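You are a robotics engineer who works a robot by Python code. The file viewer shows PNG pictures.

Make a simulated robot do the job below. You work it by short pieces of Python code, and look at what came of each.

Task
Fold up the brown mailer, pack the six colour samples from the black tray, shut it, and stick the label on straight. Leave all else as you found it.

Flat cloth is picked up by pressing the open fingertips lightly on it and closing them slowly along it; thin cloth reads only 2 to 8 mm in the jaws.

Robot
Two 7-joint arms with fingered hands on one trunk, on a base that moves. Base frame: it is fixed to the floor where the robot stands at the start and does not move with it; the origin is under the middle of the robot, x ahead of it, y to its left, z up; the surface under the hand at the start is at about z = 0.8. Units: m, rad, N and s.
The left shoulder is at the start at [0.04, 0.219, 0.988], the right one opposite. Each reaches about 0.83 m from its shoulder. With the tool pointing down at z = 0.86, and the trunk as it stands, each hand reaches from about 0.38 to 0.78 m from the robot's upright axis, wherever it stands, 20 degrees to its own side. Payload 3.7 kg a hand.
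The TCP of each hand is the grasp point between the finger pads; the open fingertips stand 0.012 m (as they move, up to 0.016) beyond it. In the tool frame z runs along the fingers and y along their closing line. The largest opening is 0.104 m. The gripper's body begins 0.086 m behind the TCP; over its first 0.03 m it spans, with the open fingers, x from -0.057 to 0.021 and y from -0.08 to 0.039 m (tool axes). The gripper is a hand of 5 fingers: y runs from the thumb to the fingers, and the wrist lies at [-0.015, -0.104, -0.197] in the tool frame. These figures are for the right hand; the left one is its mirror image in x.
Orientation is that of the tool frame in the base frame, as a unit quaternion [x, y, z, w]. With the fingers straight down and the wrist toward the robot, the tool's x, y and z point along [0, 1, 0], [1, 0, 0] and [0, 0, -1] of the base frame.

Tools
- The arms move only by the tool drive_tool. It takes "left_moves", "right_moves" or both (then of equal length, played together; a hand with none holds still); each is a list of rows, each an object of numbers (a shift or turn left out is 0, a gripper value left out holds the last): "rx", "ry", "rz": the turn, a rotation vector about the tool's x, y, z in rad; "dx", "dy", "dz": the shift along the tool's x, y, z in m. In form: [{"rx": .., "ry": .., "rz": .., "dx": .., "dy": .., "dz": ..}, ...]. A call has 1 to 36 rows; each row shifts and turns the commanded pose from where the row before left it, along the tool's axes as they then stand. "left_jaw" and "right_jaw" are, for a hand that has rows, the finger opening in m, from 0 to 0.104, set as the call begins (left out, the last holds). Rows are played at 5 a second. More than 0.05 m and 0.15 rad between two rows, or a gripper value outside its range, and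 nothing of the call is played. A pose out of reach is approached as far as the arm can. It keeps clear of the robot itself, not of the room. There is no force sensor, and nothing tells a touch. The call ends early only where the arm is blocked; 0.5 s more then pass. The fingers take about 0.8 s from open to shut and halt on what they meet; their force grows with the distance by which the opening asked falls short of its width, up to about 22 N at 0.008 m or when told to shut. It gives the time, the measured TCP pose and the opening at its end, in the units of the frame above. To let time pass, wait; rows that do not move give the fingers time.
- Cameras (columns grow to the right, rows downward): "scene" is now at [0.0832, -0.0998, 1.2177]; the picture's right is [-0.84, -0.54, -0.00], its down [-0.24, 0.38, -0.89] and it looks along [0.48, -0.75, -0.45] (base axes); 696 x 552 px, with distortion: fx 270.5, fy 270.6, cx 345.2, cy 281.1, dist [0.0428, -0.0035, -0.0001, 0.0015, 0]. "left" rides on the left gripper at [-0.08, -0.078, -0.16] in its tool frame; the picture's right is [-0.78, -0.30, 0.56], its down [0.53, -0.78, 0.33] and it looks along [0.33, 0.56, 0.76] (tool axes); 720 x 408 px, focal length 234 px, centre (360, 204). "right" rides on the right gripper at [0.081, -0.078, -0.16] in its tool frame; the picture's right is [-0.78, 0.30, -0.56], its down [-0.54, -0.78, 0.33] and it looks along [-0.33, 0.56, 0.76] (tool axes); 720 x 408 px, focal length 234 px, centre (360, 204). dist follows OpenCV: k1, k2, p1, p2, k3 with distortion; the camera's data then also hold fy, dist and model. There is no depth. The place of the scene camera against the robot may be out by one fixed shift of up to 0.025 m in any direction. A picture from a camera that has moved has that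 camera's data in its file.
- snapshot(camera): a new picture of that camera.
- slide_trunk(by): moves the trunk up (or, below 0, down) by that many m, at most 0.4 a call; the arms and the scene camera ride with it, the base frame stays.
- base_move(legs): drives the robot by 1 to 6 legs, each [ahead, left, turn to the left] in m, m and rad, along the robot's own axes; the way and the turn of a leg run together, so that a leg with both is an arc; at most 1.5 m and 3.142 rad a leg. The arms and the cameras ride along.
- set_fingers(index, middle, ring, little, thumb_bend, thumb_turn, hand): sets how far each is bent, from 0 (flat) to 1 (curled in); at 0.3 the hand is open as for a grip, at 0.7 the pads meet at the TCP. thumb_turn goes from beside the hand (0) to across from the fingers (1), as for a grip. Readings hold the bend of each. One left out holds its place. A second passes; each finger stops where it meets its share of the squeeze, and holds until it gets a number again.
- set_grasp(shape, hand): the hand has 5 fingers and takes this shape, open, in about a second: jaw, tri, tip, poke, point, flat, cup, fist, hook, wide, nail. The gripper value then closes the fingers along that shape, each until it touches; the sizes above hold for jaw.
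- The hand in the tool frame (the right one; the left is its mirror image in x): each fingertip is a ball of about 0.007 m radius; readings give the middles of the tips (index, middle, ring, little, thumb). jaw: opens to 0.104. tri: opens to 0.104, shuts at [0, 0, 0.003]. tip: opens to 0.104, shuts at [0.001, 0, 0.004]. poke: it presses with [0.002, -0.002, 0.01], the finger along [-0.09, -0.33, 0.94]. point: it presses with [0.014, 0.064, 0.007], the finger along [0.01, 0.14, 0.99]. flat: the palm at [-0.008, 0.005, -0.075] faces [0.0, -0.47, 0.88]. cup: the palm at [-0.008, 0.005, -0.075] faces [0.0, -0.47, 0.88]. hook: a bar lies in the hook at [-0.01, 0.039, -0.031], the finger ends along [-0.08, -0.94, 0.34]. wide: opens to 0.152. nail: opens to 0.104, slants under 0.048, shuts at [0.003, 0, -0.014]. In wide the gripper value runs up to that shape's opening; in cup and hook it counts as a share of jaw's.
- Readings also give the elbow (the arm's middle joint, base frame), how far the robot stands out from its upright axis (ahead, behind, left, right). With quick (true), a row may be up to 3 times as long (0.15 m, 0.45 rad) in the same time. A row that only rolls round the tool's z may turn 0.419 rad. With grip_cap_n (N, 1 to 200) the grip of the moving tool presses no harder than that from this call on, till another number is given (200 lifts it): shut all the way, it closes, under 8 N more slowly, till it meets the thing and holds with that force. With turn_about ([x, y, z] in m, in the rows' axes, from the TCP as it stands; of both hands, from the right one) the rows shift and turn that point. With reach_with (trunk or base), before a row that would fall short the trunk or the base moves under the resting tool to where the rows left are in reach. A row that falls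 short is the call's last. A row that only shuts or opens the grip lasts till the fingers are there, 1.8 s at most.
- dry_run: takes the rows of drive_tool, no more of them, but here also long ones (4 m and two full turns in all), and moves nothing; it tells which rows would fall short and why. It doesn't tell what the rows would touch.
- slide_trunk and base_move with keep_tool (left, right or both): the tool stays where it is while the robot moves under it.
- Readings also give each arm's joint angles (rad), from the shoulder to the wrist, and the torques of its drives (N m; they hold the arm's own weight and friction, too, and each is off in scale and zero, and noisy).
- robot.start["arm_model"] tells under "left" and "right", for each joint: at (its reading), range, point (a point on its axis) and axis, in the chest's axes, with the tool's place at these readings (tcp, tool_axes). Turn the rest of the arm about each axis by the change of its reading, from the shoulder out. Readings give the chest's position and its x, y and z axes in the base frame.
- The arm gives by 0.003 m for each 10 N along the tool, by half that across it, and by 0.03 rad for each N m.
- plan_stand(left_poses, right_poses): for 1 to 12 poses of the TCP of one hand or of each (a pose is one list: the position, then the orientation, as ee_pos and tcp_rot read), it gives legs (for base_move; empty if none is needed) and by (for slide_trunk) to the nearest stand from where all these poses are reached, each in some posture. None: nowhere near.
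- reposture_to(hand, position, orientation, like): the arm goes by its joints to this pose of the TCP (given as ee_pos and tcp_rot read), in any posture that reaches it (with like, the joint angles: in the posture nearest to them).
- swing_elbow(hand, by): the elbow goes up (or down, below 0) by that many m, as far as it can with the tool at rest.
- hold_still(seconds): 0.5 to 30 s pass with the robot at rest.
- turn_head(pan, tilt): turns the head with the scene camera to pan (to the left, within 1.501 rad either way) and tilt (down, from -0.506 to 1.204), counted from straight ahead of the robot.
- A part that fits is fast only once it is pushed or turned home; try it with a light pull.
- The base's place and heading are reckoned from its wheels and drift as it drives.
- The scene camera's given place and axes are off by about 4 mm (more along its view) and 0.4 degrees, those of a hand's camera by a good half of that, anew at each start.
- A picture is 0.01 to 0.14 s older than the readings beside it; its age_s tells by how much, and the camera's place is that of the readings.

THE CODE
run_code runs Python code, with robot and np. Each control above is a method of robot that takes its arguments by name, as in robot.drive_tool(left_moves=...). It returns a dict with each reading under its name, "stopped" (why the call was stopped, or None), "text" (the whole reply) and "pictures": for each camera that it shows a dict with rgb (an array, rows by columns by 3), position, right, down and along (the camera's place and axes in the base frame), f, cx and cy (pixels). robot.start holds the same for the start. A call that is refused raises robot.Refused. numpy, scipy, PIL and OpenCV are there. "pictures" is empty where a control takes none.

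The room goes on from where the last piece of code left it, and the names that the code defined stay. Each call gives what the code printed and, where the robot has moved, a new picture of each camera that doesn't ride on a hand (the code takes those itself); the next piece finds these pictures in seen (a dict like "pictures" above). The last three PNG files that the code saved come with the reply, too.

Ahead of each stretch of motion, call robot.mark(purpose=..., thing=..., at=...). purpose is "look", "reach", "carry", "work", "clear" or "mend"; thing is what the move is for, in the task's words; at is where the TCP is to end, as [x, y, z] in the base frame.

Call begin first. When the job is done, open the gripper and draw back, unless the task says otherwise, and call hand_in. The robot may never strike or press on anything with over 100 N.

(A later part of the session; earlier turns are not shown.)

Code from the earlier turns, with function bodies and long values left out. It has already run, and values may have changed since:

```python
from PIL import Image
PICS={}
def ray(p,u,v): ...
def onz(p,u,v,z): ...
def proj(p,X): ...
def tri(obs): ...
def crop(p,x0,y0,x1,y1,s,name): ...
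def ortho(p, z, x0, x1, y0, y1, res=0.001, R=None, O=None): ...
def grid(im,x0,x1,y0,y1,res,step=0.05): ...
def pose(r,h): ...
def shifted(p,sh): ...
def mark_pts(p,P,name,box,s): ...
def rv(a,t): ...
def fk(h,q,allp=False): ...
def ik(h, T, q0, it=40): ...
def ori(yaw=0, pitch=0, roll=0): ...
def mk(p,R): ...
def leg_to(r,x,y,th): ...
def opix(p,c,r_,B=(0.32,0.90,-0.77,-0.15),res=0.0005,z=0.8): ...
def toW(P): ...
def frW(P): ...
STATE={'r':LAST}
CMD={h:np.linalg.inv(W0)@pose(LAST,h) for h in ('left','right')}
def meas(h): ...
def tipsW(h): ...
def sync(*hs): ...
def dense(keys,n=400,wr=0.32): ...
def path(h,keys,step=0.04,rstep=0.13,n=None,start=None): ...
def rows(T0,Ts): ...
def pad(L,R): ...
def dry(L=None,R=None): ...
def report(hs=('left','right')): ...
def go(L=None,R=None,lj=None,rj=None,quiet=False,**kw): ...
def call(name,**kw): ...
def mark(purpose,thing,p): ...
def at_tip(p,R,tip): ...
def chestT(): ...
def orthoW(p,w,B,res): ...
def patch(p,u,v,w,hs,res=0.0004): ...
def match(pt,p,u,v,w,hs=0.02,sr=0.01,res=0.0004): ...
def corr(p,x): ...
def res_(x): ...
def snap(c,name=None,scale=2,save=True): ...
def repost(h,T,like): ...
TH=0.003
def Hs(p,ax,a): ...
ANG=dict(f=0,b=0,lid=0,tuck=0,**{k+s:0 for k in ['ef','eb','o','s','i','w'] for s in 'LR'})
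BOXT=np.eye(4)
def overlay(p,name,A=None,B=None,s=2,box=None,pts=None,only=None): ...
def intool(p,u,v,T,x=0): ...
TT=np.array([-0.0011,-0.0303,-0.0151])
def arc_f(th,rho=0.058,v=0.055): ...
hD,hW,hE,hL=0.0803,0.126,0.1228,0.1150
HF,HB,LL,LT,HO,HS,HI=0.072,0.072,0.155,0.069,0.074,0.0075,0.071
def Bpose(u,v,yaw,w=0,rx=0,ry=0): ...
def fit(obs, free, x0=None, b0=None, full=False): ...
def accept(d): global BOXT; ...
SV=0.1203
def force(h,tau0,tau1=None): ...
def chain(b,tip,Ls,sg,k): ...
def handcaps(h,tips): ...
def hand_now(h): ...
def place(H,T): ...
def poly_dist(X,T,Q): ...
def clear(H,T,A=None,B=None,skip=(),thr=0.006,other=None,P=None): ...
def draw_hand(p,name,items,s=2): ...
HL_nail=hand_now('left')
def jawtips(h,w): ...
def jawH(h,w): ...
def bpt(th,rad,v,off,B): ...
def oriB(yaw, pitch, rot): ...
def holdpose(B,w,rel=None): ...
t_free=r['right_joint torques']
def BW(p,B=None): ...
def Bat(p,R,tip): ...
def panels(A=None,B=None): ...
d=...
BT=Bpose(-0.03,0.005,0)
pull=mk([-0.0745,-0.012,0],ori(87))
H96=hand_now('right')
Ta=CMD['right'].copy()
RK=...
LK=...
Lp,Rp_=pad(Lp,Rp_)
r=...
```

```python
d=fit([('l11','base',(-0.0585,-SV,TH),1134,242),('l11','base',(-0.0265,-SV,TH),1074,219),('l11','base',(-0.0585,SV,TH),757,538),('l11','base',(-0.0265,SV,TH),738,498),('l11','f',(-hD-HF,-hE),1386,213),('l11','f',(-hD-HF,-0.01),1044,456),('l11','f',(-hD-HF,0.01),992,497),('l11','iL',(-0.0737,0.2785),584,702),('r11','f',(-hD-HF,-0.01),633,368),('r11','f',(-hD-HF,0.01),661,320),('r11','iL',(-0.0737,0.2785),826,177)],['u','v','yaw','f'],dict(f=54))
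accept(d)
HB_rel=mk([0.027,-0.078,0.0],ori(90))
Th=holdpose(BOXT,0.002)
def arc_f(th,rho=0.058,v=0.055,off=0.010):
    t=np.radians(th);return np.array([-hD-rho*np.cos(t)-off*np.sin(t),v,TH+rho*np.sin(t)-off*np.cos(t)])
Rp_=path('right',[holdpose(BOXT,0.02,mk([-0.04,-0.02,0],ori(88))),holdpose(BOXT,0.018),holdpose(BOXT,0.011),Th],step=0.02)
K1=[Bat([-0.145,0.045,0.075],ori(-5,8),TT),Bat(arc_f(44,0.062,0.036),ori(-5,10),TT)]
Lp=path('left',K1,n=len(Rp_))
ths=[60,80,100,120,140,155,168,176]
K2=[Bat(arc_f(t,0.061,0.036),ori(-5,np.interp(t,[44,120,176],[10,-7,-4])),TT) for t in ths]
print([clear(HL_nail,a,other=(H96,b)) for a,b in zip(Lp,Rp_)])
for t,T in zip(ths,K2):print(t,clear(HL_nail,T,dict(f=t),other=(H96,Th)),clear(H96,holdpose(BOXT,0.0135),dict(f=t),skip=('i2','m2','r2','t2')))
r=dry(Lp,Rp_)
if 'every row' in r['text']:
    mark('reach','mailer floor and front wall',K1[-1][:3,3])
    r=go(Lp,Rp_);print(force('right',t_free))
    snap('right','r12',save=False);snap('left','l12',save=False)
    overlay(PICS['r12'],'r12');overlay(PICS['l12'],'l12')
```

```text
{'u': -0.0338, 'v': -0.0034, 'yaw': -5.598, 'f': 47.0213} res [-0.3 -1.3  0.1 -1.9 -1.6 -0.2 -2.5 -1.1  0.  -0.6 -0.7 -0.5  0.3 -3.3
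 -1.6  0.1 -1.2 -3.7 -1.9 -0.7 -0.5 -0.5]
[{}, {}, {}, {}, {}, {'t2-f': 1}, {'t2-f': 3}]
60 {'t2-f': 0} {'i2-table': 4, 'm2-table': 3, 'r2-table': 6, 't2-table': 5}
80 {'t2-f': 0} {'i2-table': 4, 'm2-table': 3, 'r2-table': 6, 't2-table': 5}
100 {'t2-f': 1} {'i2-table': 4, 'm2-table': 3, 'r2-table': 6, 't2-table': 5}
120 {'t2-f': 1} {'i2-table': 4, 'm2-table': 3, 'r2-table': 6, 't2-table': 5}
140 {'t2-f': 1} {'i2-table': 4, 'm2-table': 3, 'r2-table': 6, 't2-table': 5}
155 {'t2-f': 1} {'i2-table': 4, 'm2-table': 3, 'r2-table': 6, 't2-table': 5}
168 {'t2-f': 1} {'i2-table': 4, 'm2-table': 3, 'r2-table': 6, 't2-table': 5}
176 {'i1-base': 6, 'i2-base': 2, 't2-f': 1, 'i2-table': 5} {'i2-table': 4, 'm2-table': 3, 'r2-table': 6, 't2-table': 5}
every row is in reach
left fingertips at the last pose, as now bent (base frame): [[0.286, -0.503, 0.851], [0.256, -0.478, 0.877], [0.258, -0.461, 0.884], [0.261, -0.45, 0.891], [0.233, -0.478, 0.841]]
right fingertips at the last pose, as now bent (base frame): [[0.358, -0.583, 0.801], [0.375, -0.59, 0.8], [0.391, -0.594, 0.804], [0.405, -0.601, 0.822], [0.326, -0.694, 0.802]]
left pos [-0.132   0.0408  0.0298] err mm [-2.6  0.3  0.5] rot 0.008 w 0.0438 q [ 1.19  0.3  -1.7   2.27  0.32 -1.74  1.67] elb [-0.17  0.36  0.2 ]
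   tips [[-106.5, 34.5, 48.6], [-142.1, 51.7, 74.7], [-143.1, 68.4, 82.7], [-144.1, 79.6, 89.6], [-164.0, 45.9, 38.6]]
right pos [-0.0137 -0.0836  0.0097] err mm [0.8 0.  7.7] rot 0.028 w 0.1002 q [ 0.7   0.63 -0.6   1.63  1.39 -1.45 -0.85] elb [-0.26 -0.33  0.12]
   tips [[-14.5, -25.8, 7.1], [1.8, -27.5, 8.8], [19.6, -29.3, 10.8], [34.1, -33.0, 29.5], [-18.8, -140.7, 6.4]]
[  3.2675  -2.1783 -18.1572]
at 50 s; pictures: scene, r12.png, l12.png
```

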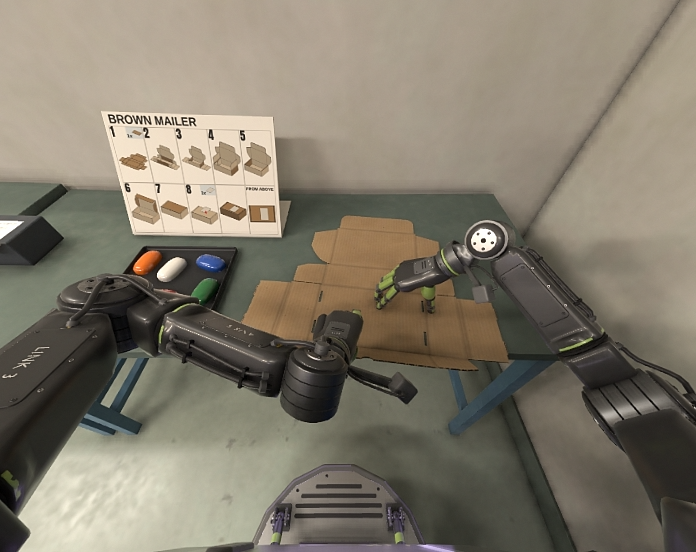

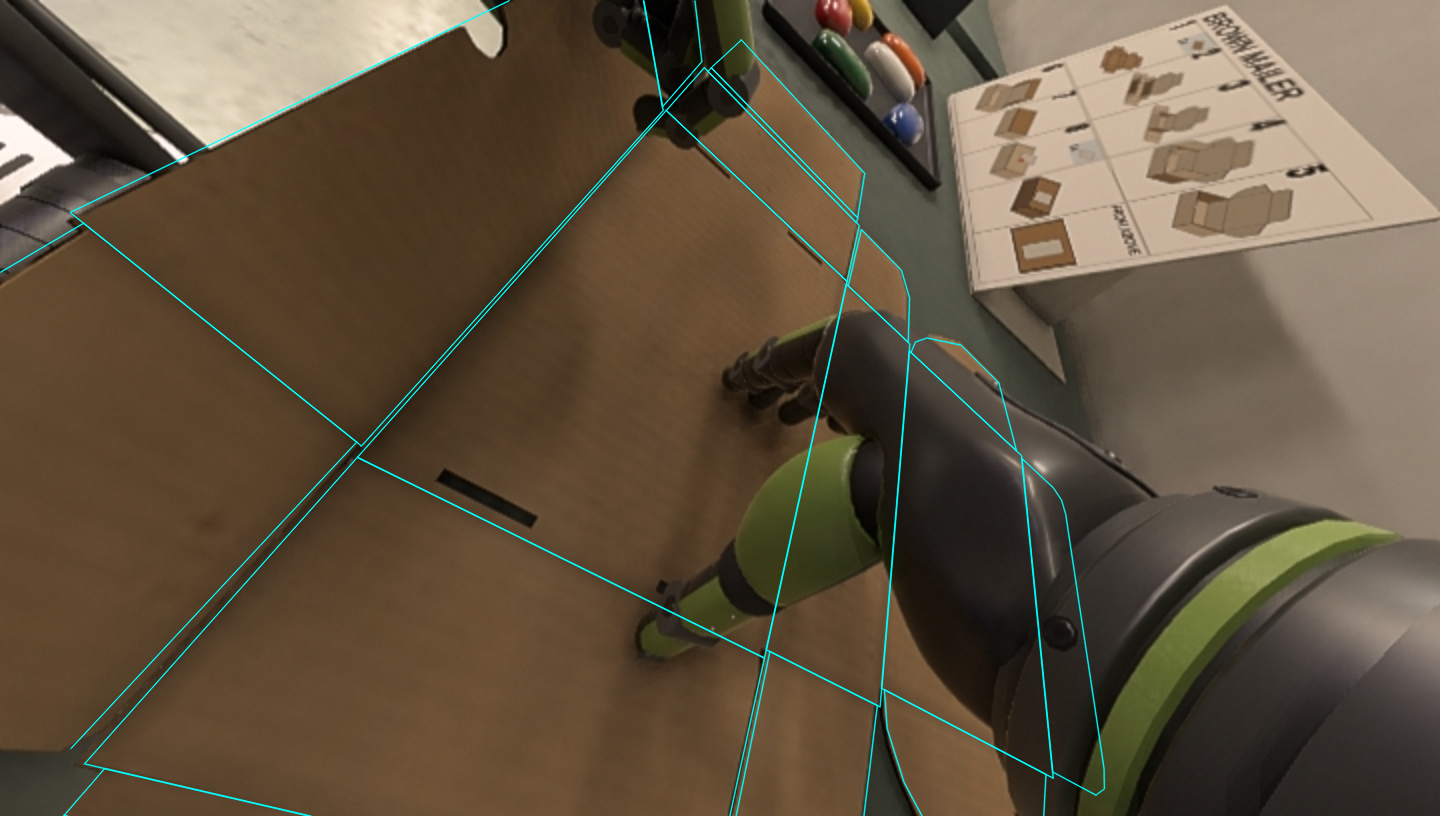

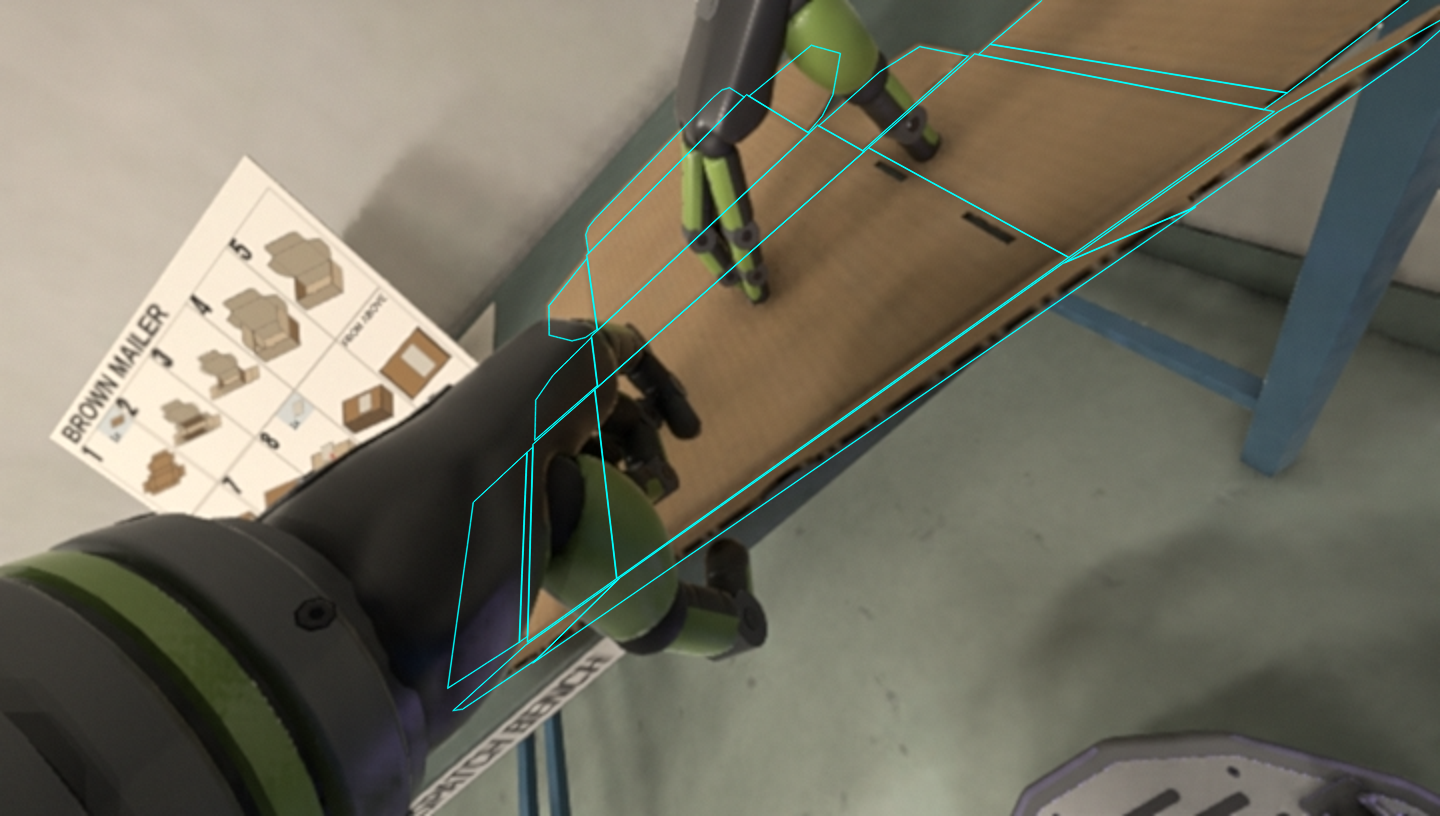

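```python
d=fit([('r12','base',(-0.0585,-SV,TH),441,476),('r12','base',(-0.0265,-SV,TH),534,521),('r12','f',(-hD-HF,-hE),69,219),('r12','f',(-hD-HF,-0.01),464,27),('r12','base',(0.0265,SV,TH),789,231),('r12','base',(0.0585,SV,TH),821,263),('l12','base',(-0.0585,-SV,TH),1011,240),('l12','base',(-0.0265,-SV,TH),966,215),('l12','base',(0.0265,-SV,TH),904,179),('l12','base',(0.0585,-SV,TH),879,164)],['u','v','yaw','f'],dict(f=50))
accept(d)
K2=[Bat(arc_f(t,0.061,0.036),ori(-5,np.interp(t,[44,120,176],[10,-7,-3])),TT) for t in ths]
L2=path('left',K2,step=0.013)
mark('work','crease the front wall flat',L2[-1][:3,3])
r=go(L2);print(r['left_fingertips'],r['left_joint torques'])
snap('right','r13',save=False);snap('left','l13',save=False)
overlay(PICS['r13'],'r13',dict(f=172));overlay(PICS['l13'],'l13',dict(f=172))
```

```text
{'u': -0.0344, 'v': -0.0034, 'yaw': -5.151, 'f': 47.9998} res [ 0.8  0.8  1.   1.7  0.4 -1.1 -0.6 -3.   0.9  0.2  1.5 -0.3  1.6 -0.1
 -0.1 -1.2  0.2 -0.4 -1.9 -1.1]
left pos [-0.0314  0.028   0.025 ] err mm [-9.4 -2.2 24.4] rot 0.019 w 0.0464 q [ 1.26  0.27 -1.51  1.78  0.72 -1.44  1.31] elb [-0.16  0.35  0.22]
   tips [[-2.2, 21.0, 36.9], [-30.4, 37.0, 71.5], [-29.4, 53.4, 80.1], [-28.5, 64.3, 87.5], [-61.3, 35.1, 41.5]]
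[[-0.0015, 0.0292, -0.0138], [0.0086, -0.0037, -0.0464], [0.0248, -0.0063, -0.055], [0.0356, -0.008, -0.0624], [0.0012, -0.0317, -0.0145]] [6.22, 2.02, -4.03, -4.96, -2.13, 0.8, 0.06]
at 53 s; pictures: scene, r13.png, l13.png
```

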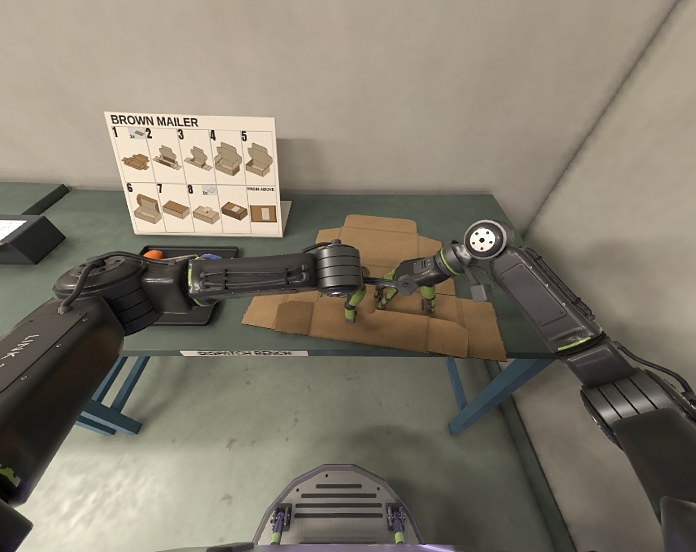

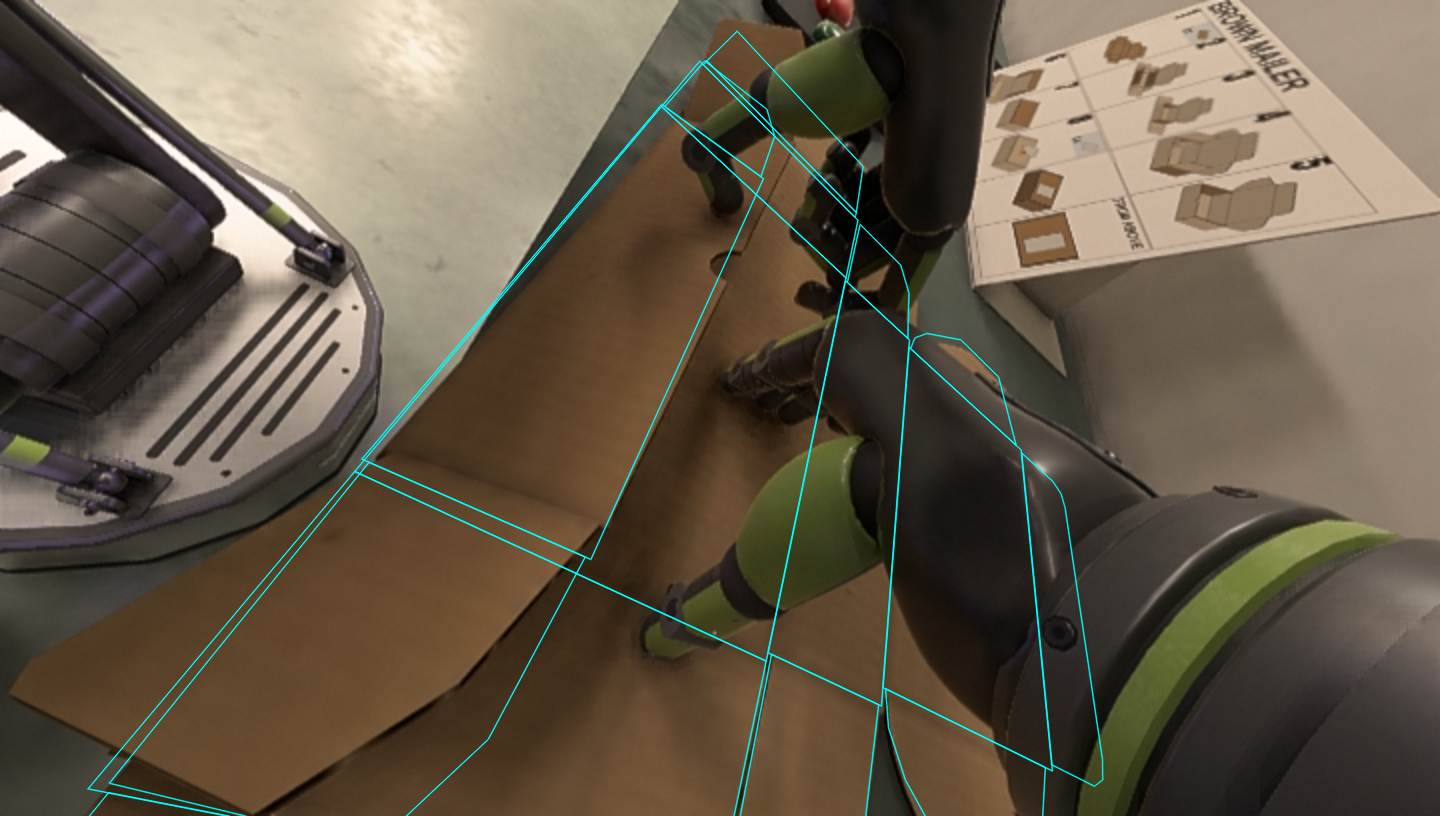

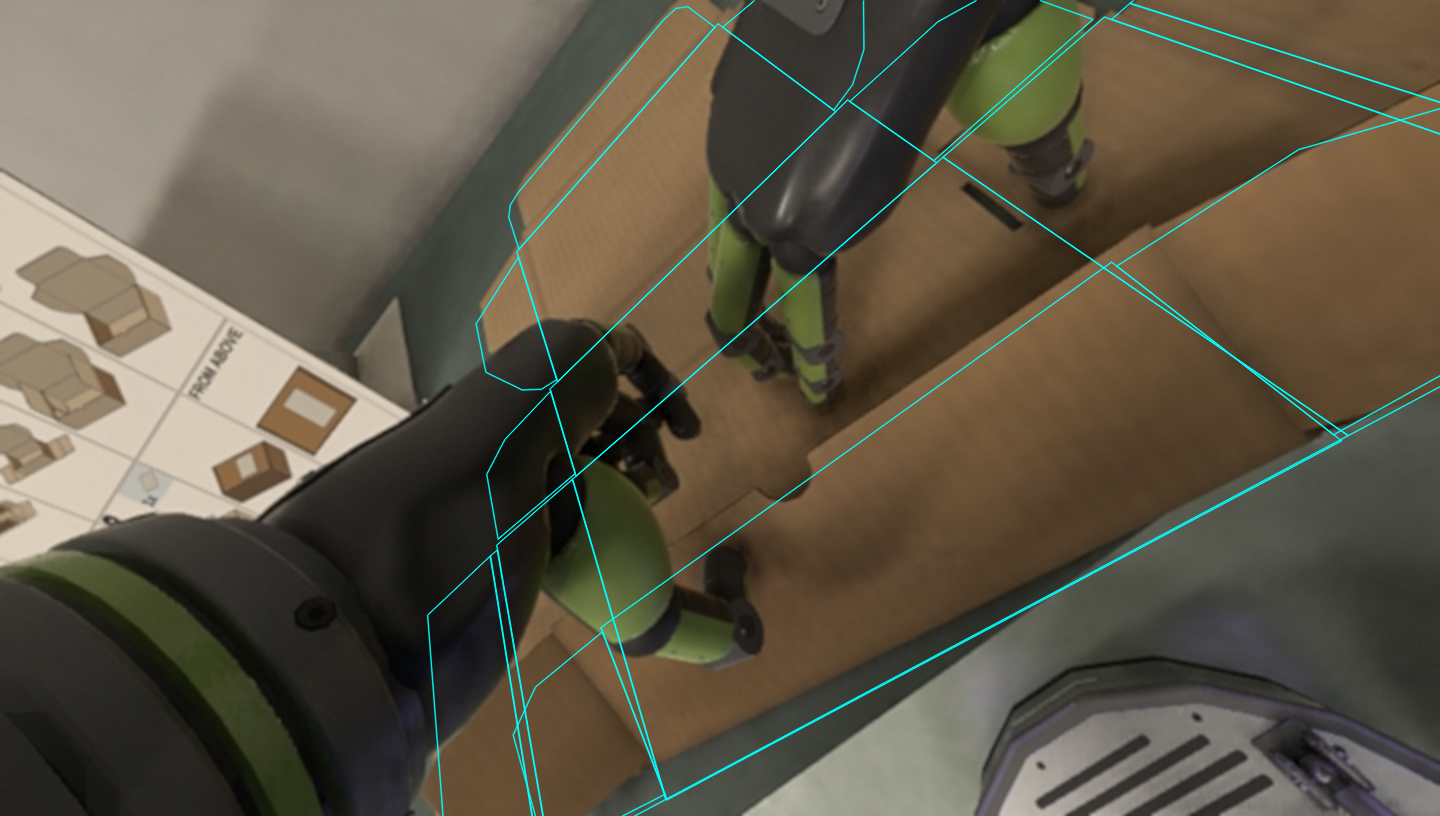

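```python
d=fit([('l13','base',(0.0265,-SV,TH),1018,227),('l13','base',(0.0585,-SV,TH),966,187)][:0]+[('l13','base',(-0.0265,-SV,TH),1018,227)][:0]+[('r13','f',(-hD-HF,-hE,0),601,525),('r13','f',(-hD-HF,-0.01,0),726,281),('r13','f',(-hD-HF,0.01,0),741,252),('l13','f',(-hD-HF,-hE,0),1150,226),('l13','f',(-hD-HF,-0.01,0),810,452),('l13','f',(-hD-HF,0.01,0),756,490),('l13','f',(-hD-HF,hE,0),554,624),('l13','base',(0.0265,-SV,TH),1018,227),('l13','base',(0.0585,-SV,TH),966,187),('r13','efR',(-hD-0.003,-hE-0.075,0),10,692),('r13','efR',(-hD-0.054,-hE-0.075,0),255,812)],['u','v','yaw','f','efR'],dict(f=150,efR=-30))
tl=STATE['r']['left_joint torques']
mark('clear','front wall',BW([-0.08,0.04,0.05]))
Bn=Bpose(d['u'],d['v'],d['yaw'])
K=[Bn@at_tip(arc_f(t,0.061,0.036),ori(-5,pt),TT) for t,pt in [(150,-5),(125,-6),(100,-3),(80,2),(58,7)]]
r=go(path('left',K,step=0.014));print(-force('left',tl))
accept({k:d[k] for k in ('u','v','yaw')})
snap('right','r14',save=False);snap('left','l14',save=False)
overlay(PICS['r14'],'r14',dict(f=75));overlay(PICS['l14'],'l14',dict(f=75))
```

```text
{'u': -0.0256, 'v': -0.002, 'yaw': -8.9032, 'f': 149.264, 'efR': -18.6804} res [-0.3 -2.1  1.8  0.5  1.5  1.7 -3.1  5.4 -6.8  4.  -2.9 -0.1 -5.3 -0.7
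  0.1  0.8 -0.  -1.3 -4.1 -0.2  1.6  5.7]
left pos [-0.1079  0.0439  0.0393] err mm [ 0.6 -1.8  1.2] rot 0.004 w 0.0437 q [ 1.22  0.37 -1.61  2.22  0.43 -1.62  1.53] elb [-0.17  0.38  0.21]
   tips [[-81.8, 36.0, 56.6], [-114.9, 54.7, 84.9], [-114.5, 71.4, 93.0], [-114.4, 82.5, 100.1], [-139.0, 50.5, 49.9]]
[ 24.5466 -11.7369 -35.3346]
at 55 s; pictures: scene, r14.png, l14.png
```

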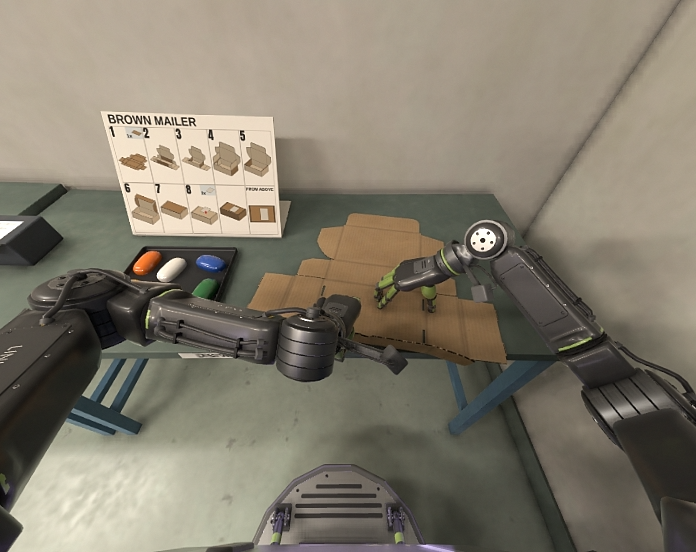

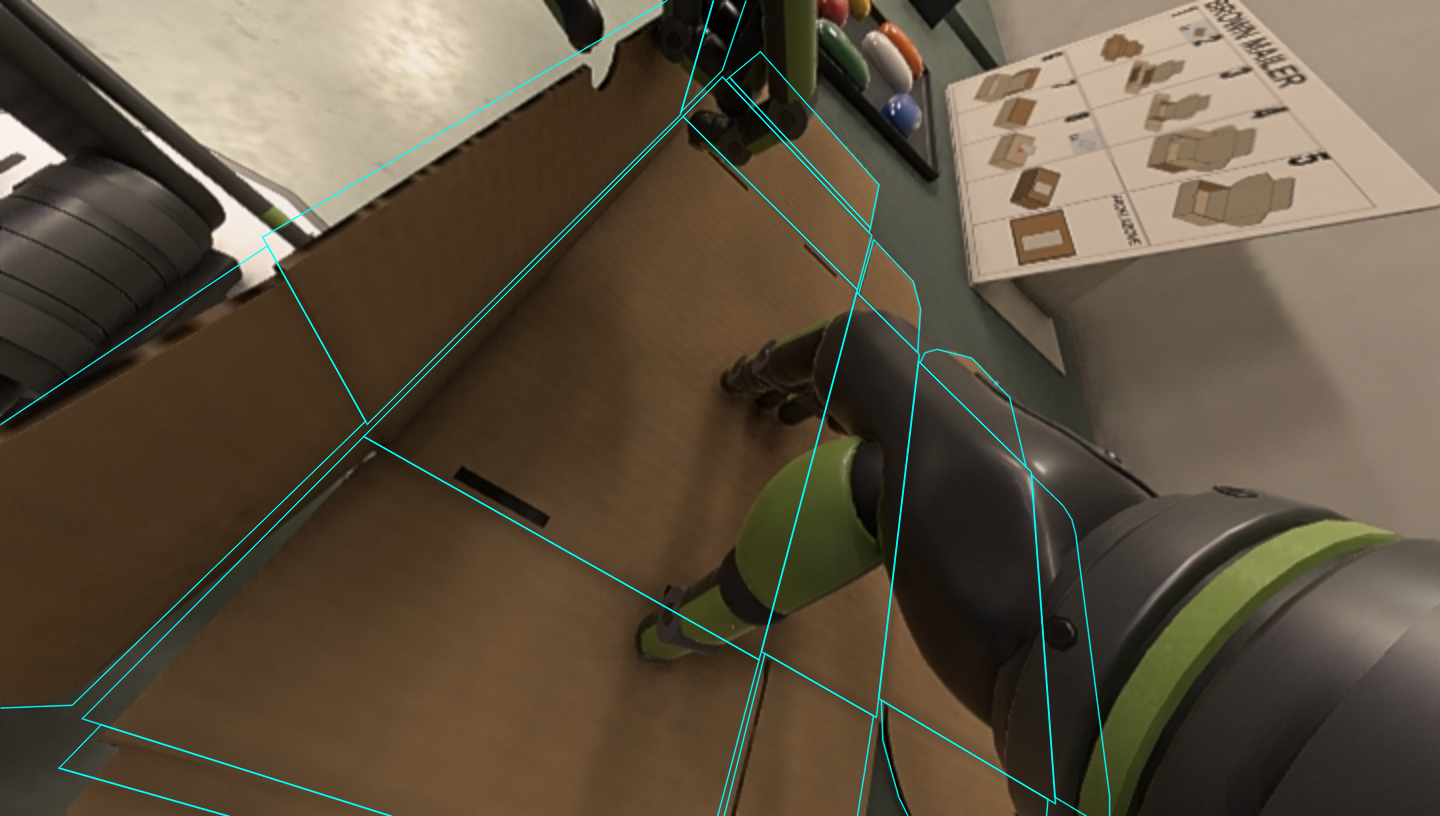

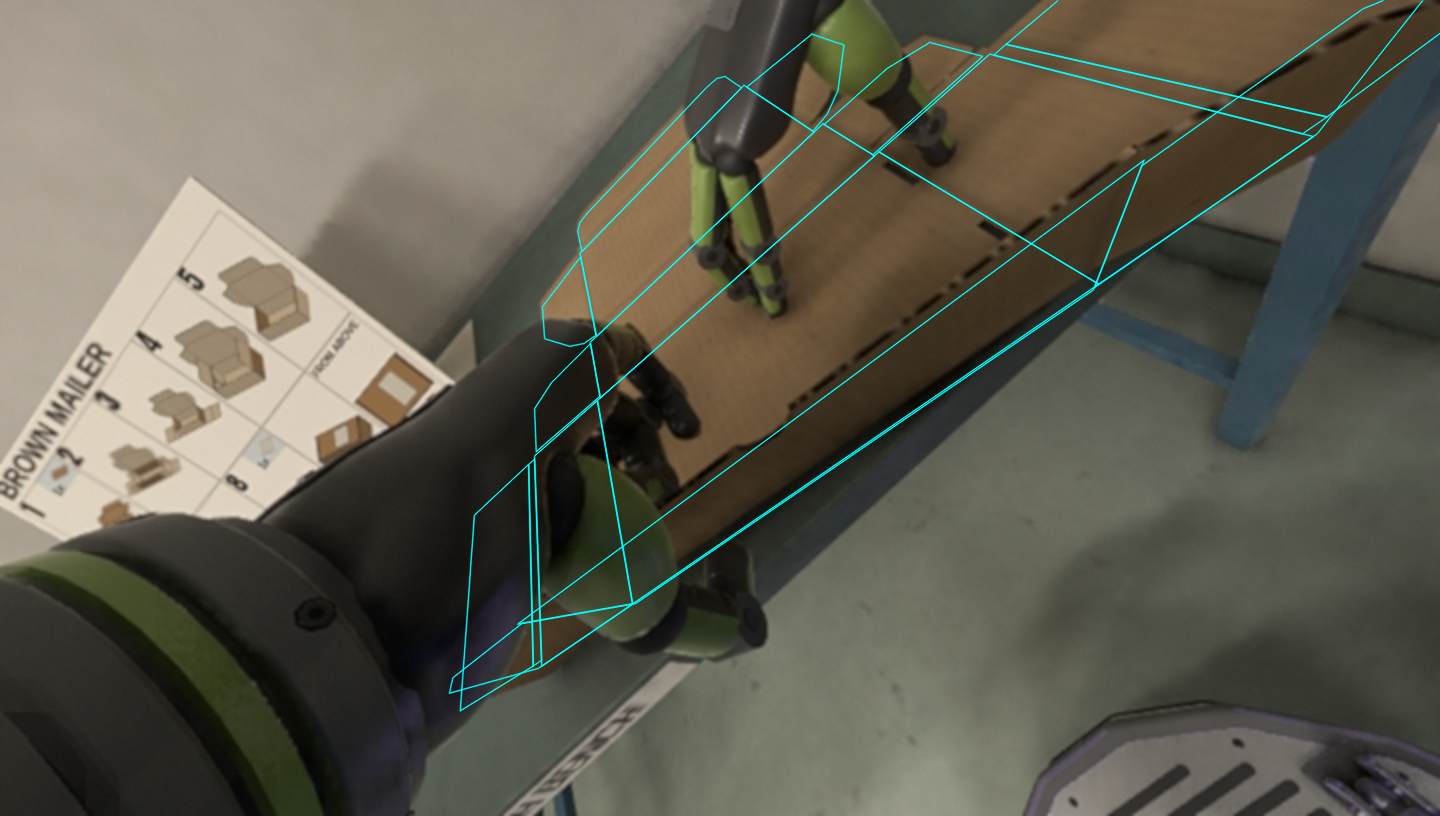

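```python
d=fit([('r14','base',(-0.0585,-SV,TH),458,472),('r14','base',(-0.0265,-SV,TH),546,520),('r14','f',(-hD-HF,-hE),273,267),('r14','f',(-hD-HF,-0.01),584,66),('r14','f',(-hD-HF,0.01),613,43),('r14','base',(0.0265,SV,TH),805,245),('r14','base',(0.0585,SV,TH),836,275),('r14','oR',(-hD,-hW-HO,TH),106,741),('l14','base',(0.0265,-SV,TH),916,181),('l14','base',(0.0585,-SV,TH),888,164),('l14','f',(-hD-HF,-0.01),788,410),('l14','f',(-hD-HF,0.01),737,446),('r14','efR',((-hD-0.003,-hE,TH),(-hD-0.003,-hE-0.075,TH)),80,700),('r14','efR',(-hD-0.003,-hE-0.075,TH),80,700)][:-2]+[('r14','efR',((-hD-0.07,-hE,TH),(-hD-0.067,-hE-0.051,TH)),100,372),('l14','efR',((-hD-0.07,-hE),(-hD-0.067,-hE-0.051)),1300,60)],['u','v','yaw','f','efR'],dict(f=78))
accept(d);ANG['efL']=ANG['efR']
snap('scene','s14',save=False)
overlay(PICS['r14'],'r14');overlay(PICS['l14'],'l14');overlay(PICS['s14'],'s14',s=4,box=(220,170,540,380))
```

```text
{'u': -0.0216, 'v': -0.0042, 'yaw': -8.2089, 'f': 74.0335, 'efR': -11.0123} res [-0.2  1.3  0.2  2.1  1.4 -1.3  2.3 -3.3  2.  -1.1  0.7 -0.6  1.3  0.1
 -1.5  2.3  0.1  0.8 -1.9 -0.2 -0.2  1.6  1.4  1.8  0.8 -0.9]
at 55 s; pictures: r14.png, l14.png, s14.png
```

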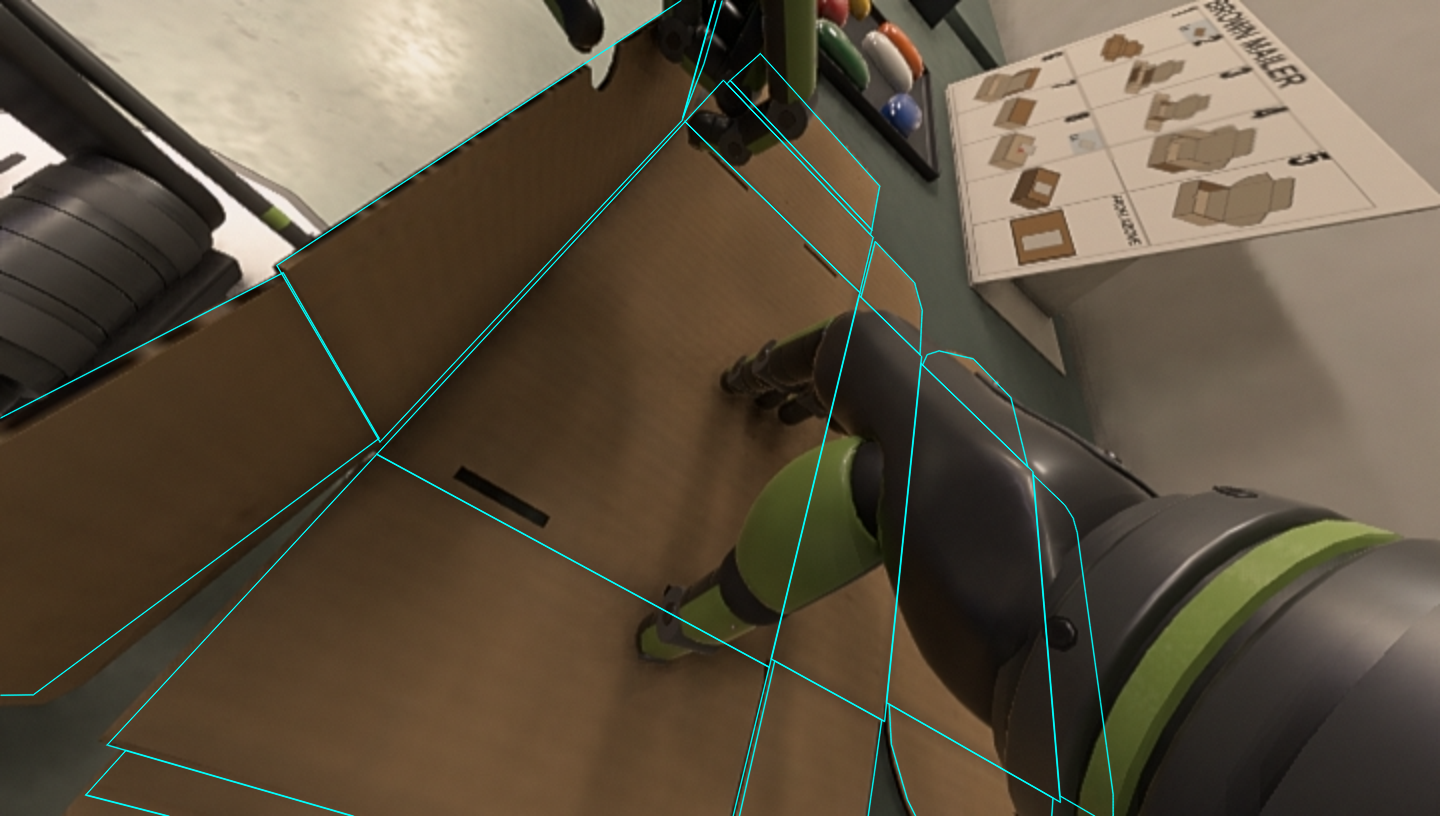

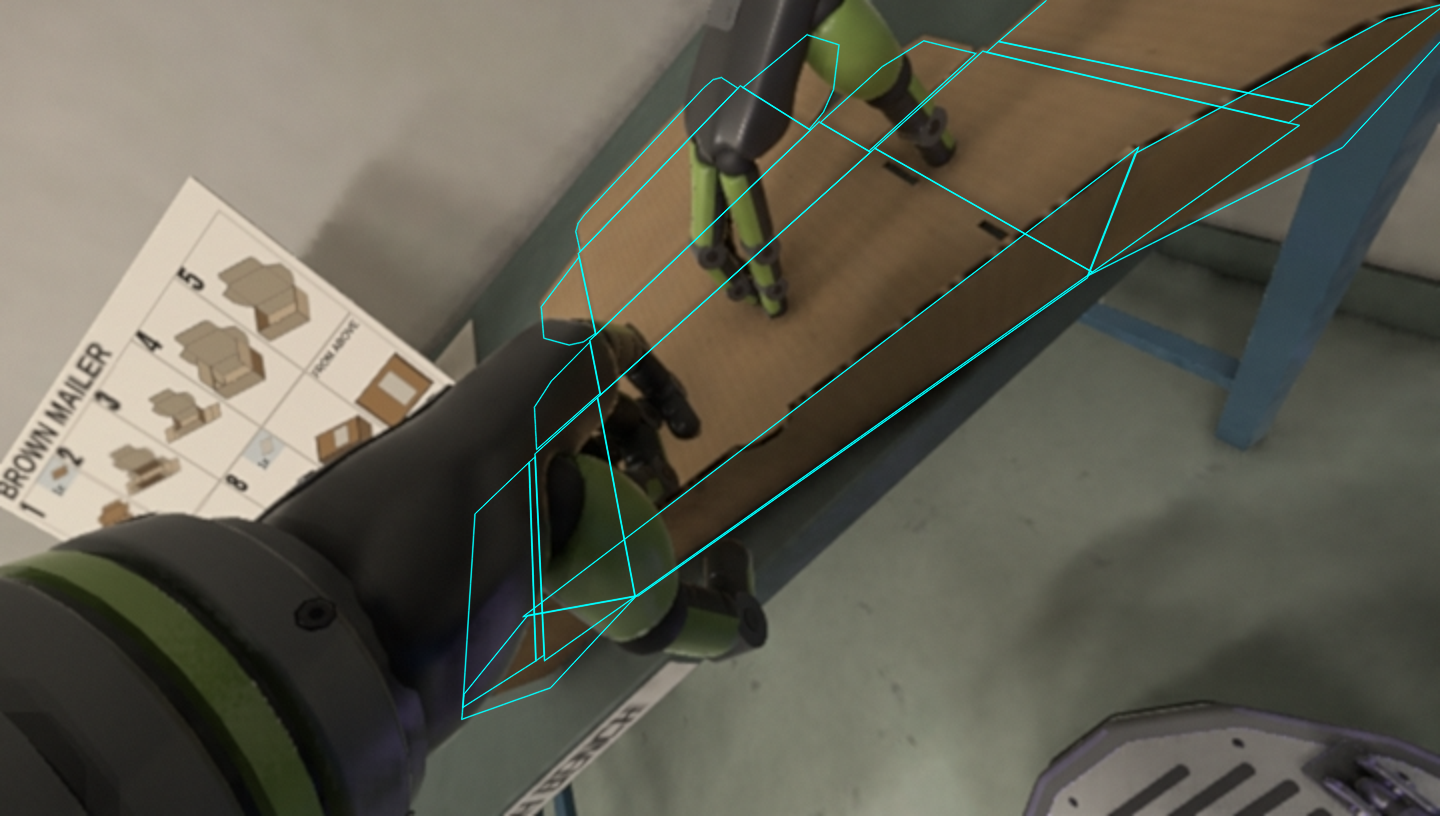

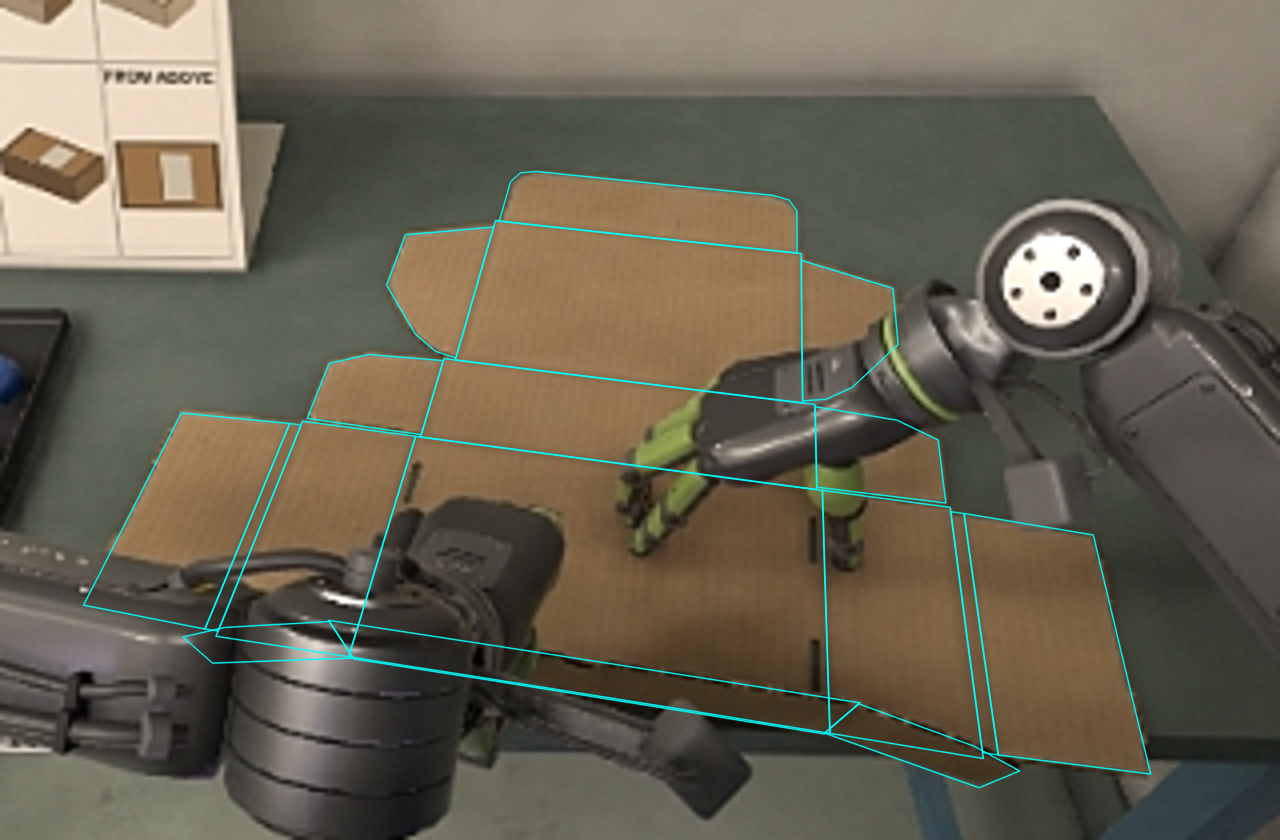

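```python
r=call('hold_still',seconds=5)
snap('right','r15',save=False)
a=PICS['r14']['rgb'].astype(int);b=PICS['r15']['rgb'].astype(int)
Image.fromarray(np.clip(np.abs(a-b)*4,0,255).astype(np.uint8)).resize((1440,816)).save('diff.png')
overlay(PICS['r15'],'r15')
```

```text
at 60 s; pictures: scene, diff.png, r15.png
```

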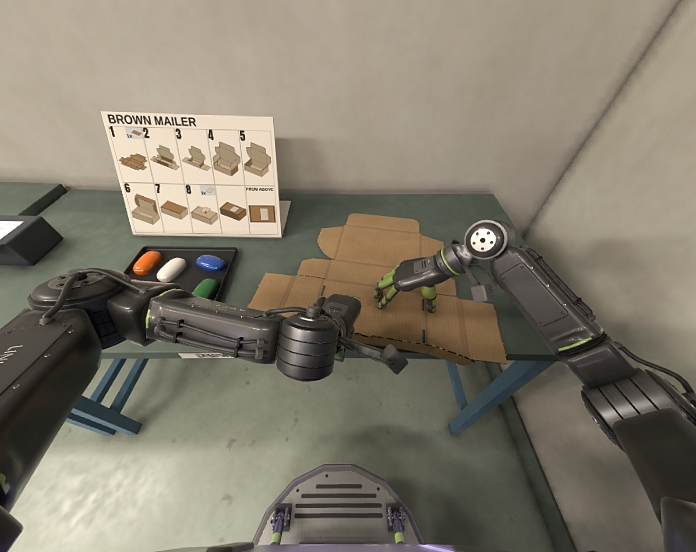

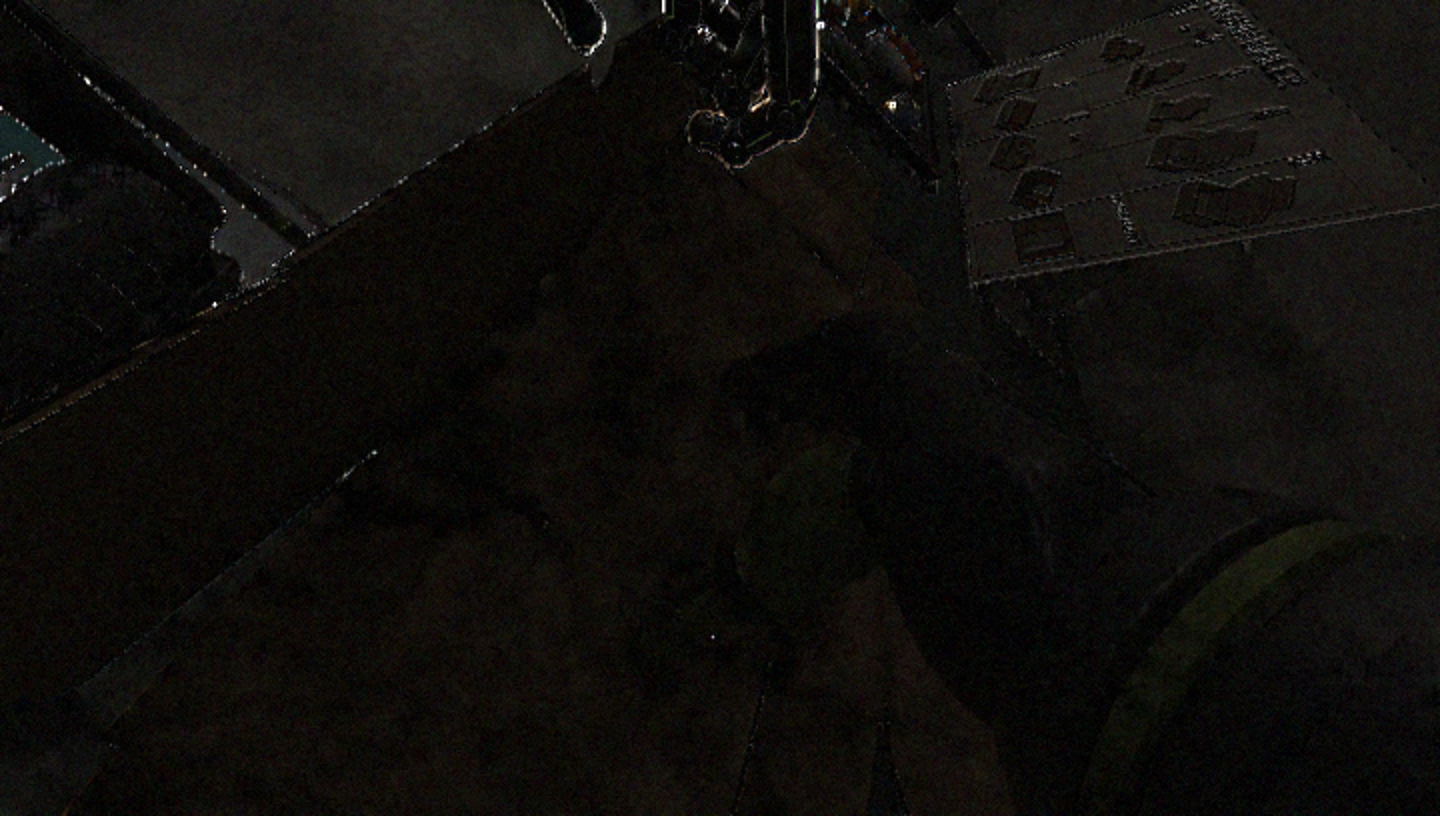

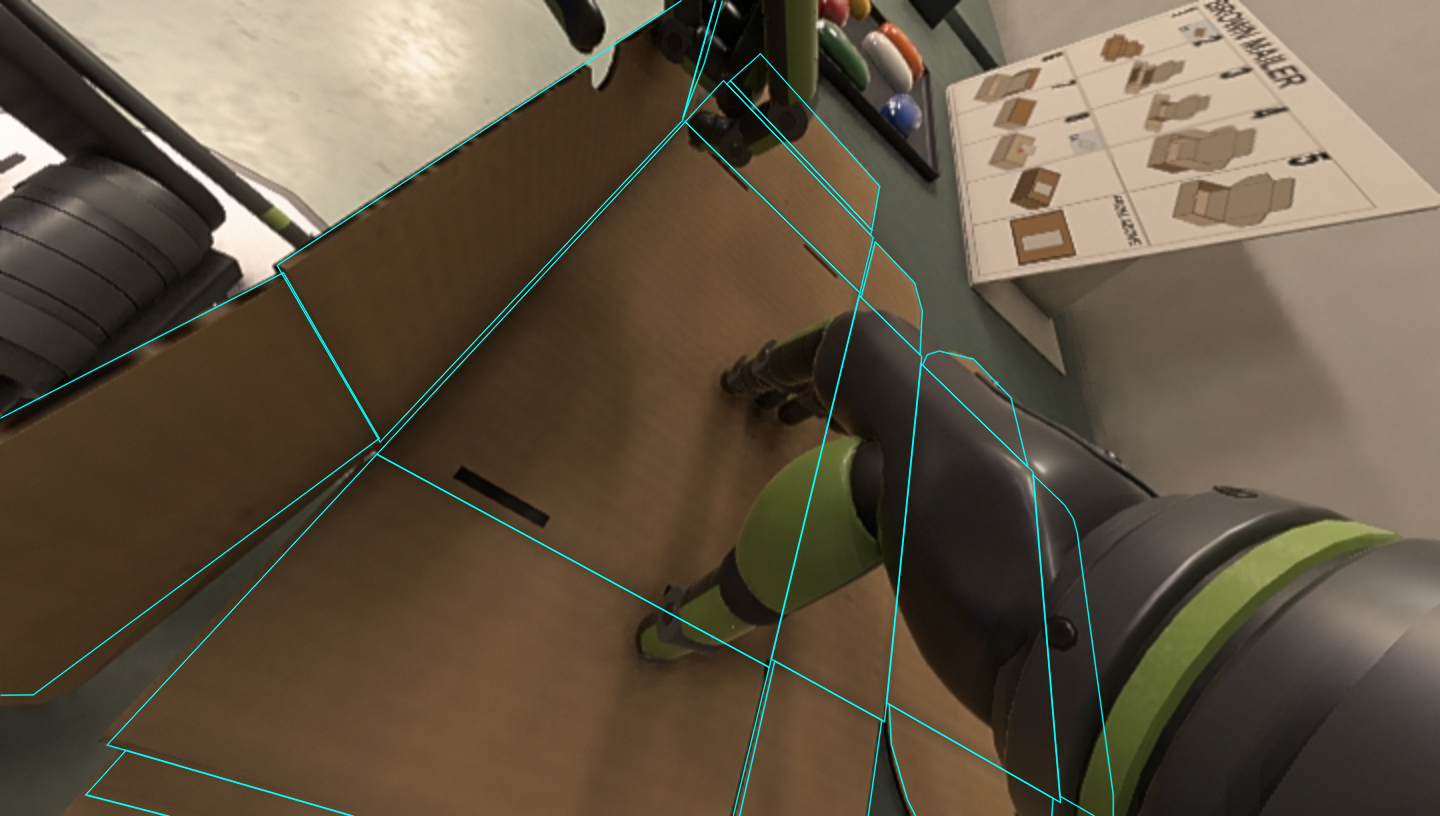

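```python
NAIL104=np.array([[-0.0002,0.0579,0.0019],[0.0095,-0.0026,-0.0459],[0.0254,-0.0069,-0.0526],[0.0374,-0.009,-0.0569],[0.0005,-0.0589,0.0021]])
HL_open=handcaps('left',NAIL104);IT=NAIL104[0]
def wallF(f=None):  # frame in which the front wall is upright
    f=ANG['f'] if f is None else f
    return BOXT@Hs([-hD,0,TH],[0,1,0],f-90)
def ear_pt(e,rho,r_,g=1,off=0.010):
    t=np.radians(e);return np.array([-hD+rho*np.sin(t)-off*np.cos(t),g*(hE+rho*np.cos(t)+off*np.sin(t)),TH+r_])
es=[-25,0,25,50,75,100,120,135,148]
KE=[wallF()@at_tip(ear_pt(e,np.interp(e,[0,60,150],[0.064,0.064,0.058]),np.interp(e,[30,120],[0.04,0.027])),ori(np.interp(e,[0,150],[-100,-85])),IT) for e in es]
KA=[Bat([-0.075,0.05,0.10],ori(-15,0),IT),Bat([-0.10,0.13,0.115],ori(-60,0),IT),wallF()@at_tip(ear_pt(-27,0.066,0.085),ori(-98),IT)]
LA=path('left',KA+KE[:1]);LE=path('left',KE[1:],step=0.02,start=LA[-1])
Th=CMD['right']
for T in LA:print(clear(HL_open,T,other=(H96,Th)),end='')
print()
for e,T in zip(es,KE):print(e,clear(HL_open,T,dict(efL=max(e,-11)),other=(H96,Th)))
def qpath(h,Ts,q=None):
    q=np.array(STATE['r'][h+'_joint angles'] if q is None else q);C=chestT();Ci=np.linalg.inv(C)
    for i,T in enumerate(Ts):
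        q,e,pts=ik(h,Ci@T,q)
        if i%3==0 or i==len(Ts)-1 or e>0.001:print(i,q.round(2),round(e,4),(C@np.r_[pts[3],1])[:3].round(2))
    return q
qpath('left',LA+LE);dry(LA+LE);print(len(LA),len(LE))
```

```text
{}{}{}{}{}{}{}{}{}{}{}{}{}{}{}
-25 {}
0 {'i1-efL': 0, 'i2-efL': 0}
25 {'i1-efL': 0, 'i2-efL': 0}
50 {'i1-efL': 0, 'i2-efL': 0}
75 {'i1-efL': 0, 'i2-efL': 0}
100 {'i0-efL': 5, 'i1-efL': -1, 'i2-efL': 0}
120 {'i0-efL': 1, 'i1-efL': -2, 'i2-efL': 0}
135 {'i0-efL': -1, 'i1-efL': -2, 'i2-efL': -1}
148 {'i0-efL': -3, 'i1-efL': -3, 'i2-efL': -1}
0 [ 1.28  0.41 -1.53  2.3   0.62 -1.65  1.47] 0.0 [-0.17  0.39  0.23]
3 [ 1.36  0.74 -1.39  2.4   0.96 -1.34  0.99] 0.0001 [-0.22  0.48  0.27]
6 [ 1.38  1.01 -1.36  2.29  1.38 -1.04  0.24] 0.0001 [-0.28  0.54  0.28]
9 [ 1.36  1.1  -1.34  2.16  1.73 -1.04 -0.47] 0.0 [-0.31  0.56  0.29]
12 [ 1.28  1.18 -1.32  2.14  1.83 -1.05 -1.01] 0.0 [-0.33  0.57  0.28]
15 [ 1.2   1.08 -1.37  1.95  1.83 -1.04 -1.3 ] 0.0 [-0.31  0.55  0.26]
18 [ 1.25  0.96 -1.35  1.79  1.84 -1.05 -1.25] 0.0 [-0.27  0.53  0.26]
21 [ 1.26  0.84 -1.39  1.79  1.72 -0.96 -1.03] 0.0 [-0.25  0.51  0.25]
24 [ 1.25  0.81 -1.45  1.94  1.5  -0.85 -0.7 ] 0.0 [-0.24  0.5   0.24]
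every row is in reach
left fingertips at the last pose, as now bent (base frame): [[0.344, -0.439, 0.856], [0.355, -0.407, 0.89], [0.369, -0.408, 0.902], [0.377, -0.409, 0.912], [0.362, -0.383, 0.856]]
15 10
at 60 s; pictures: scene
```

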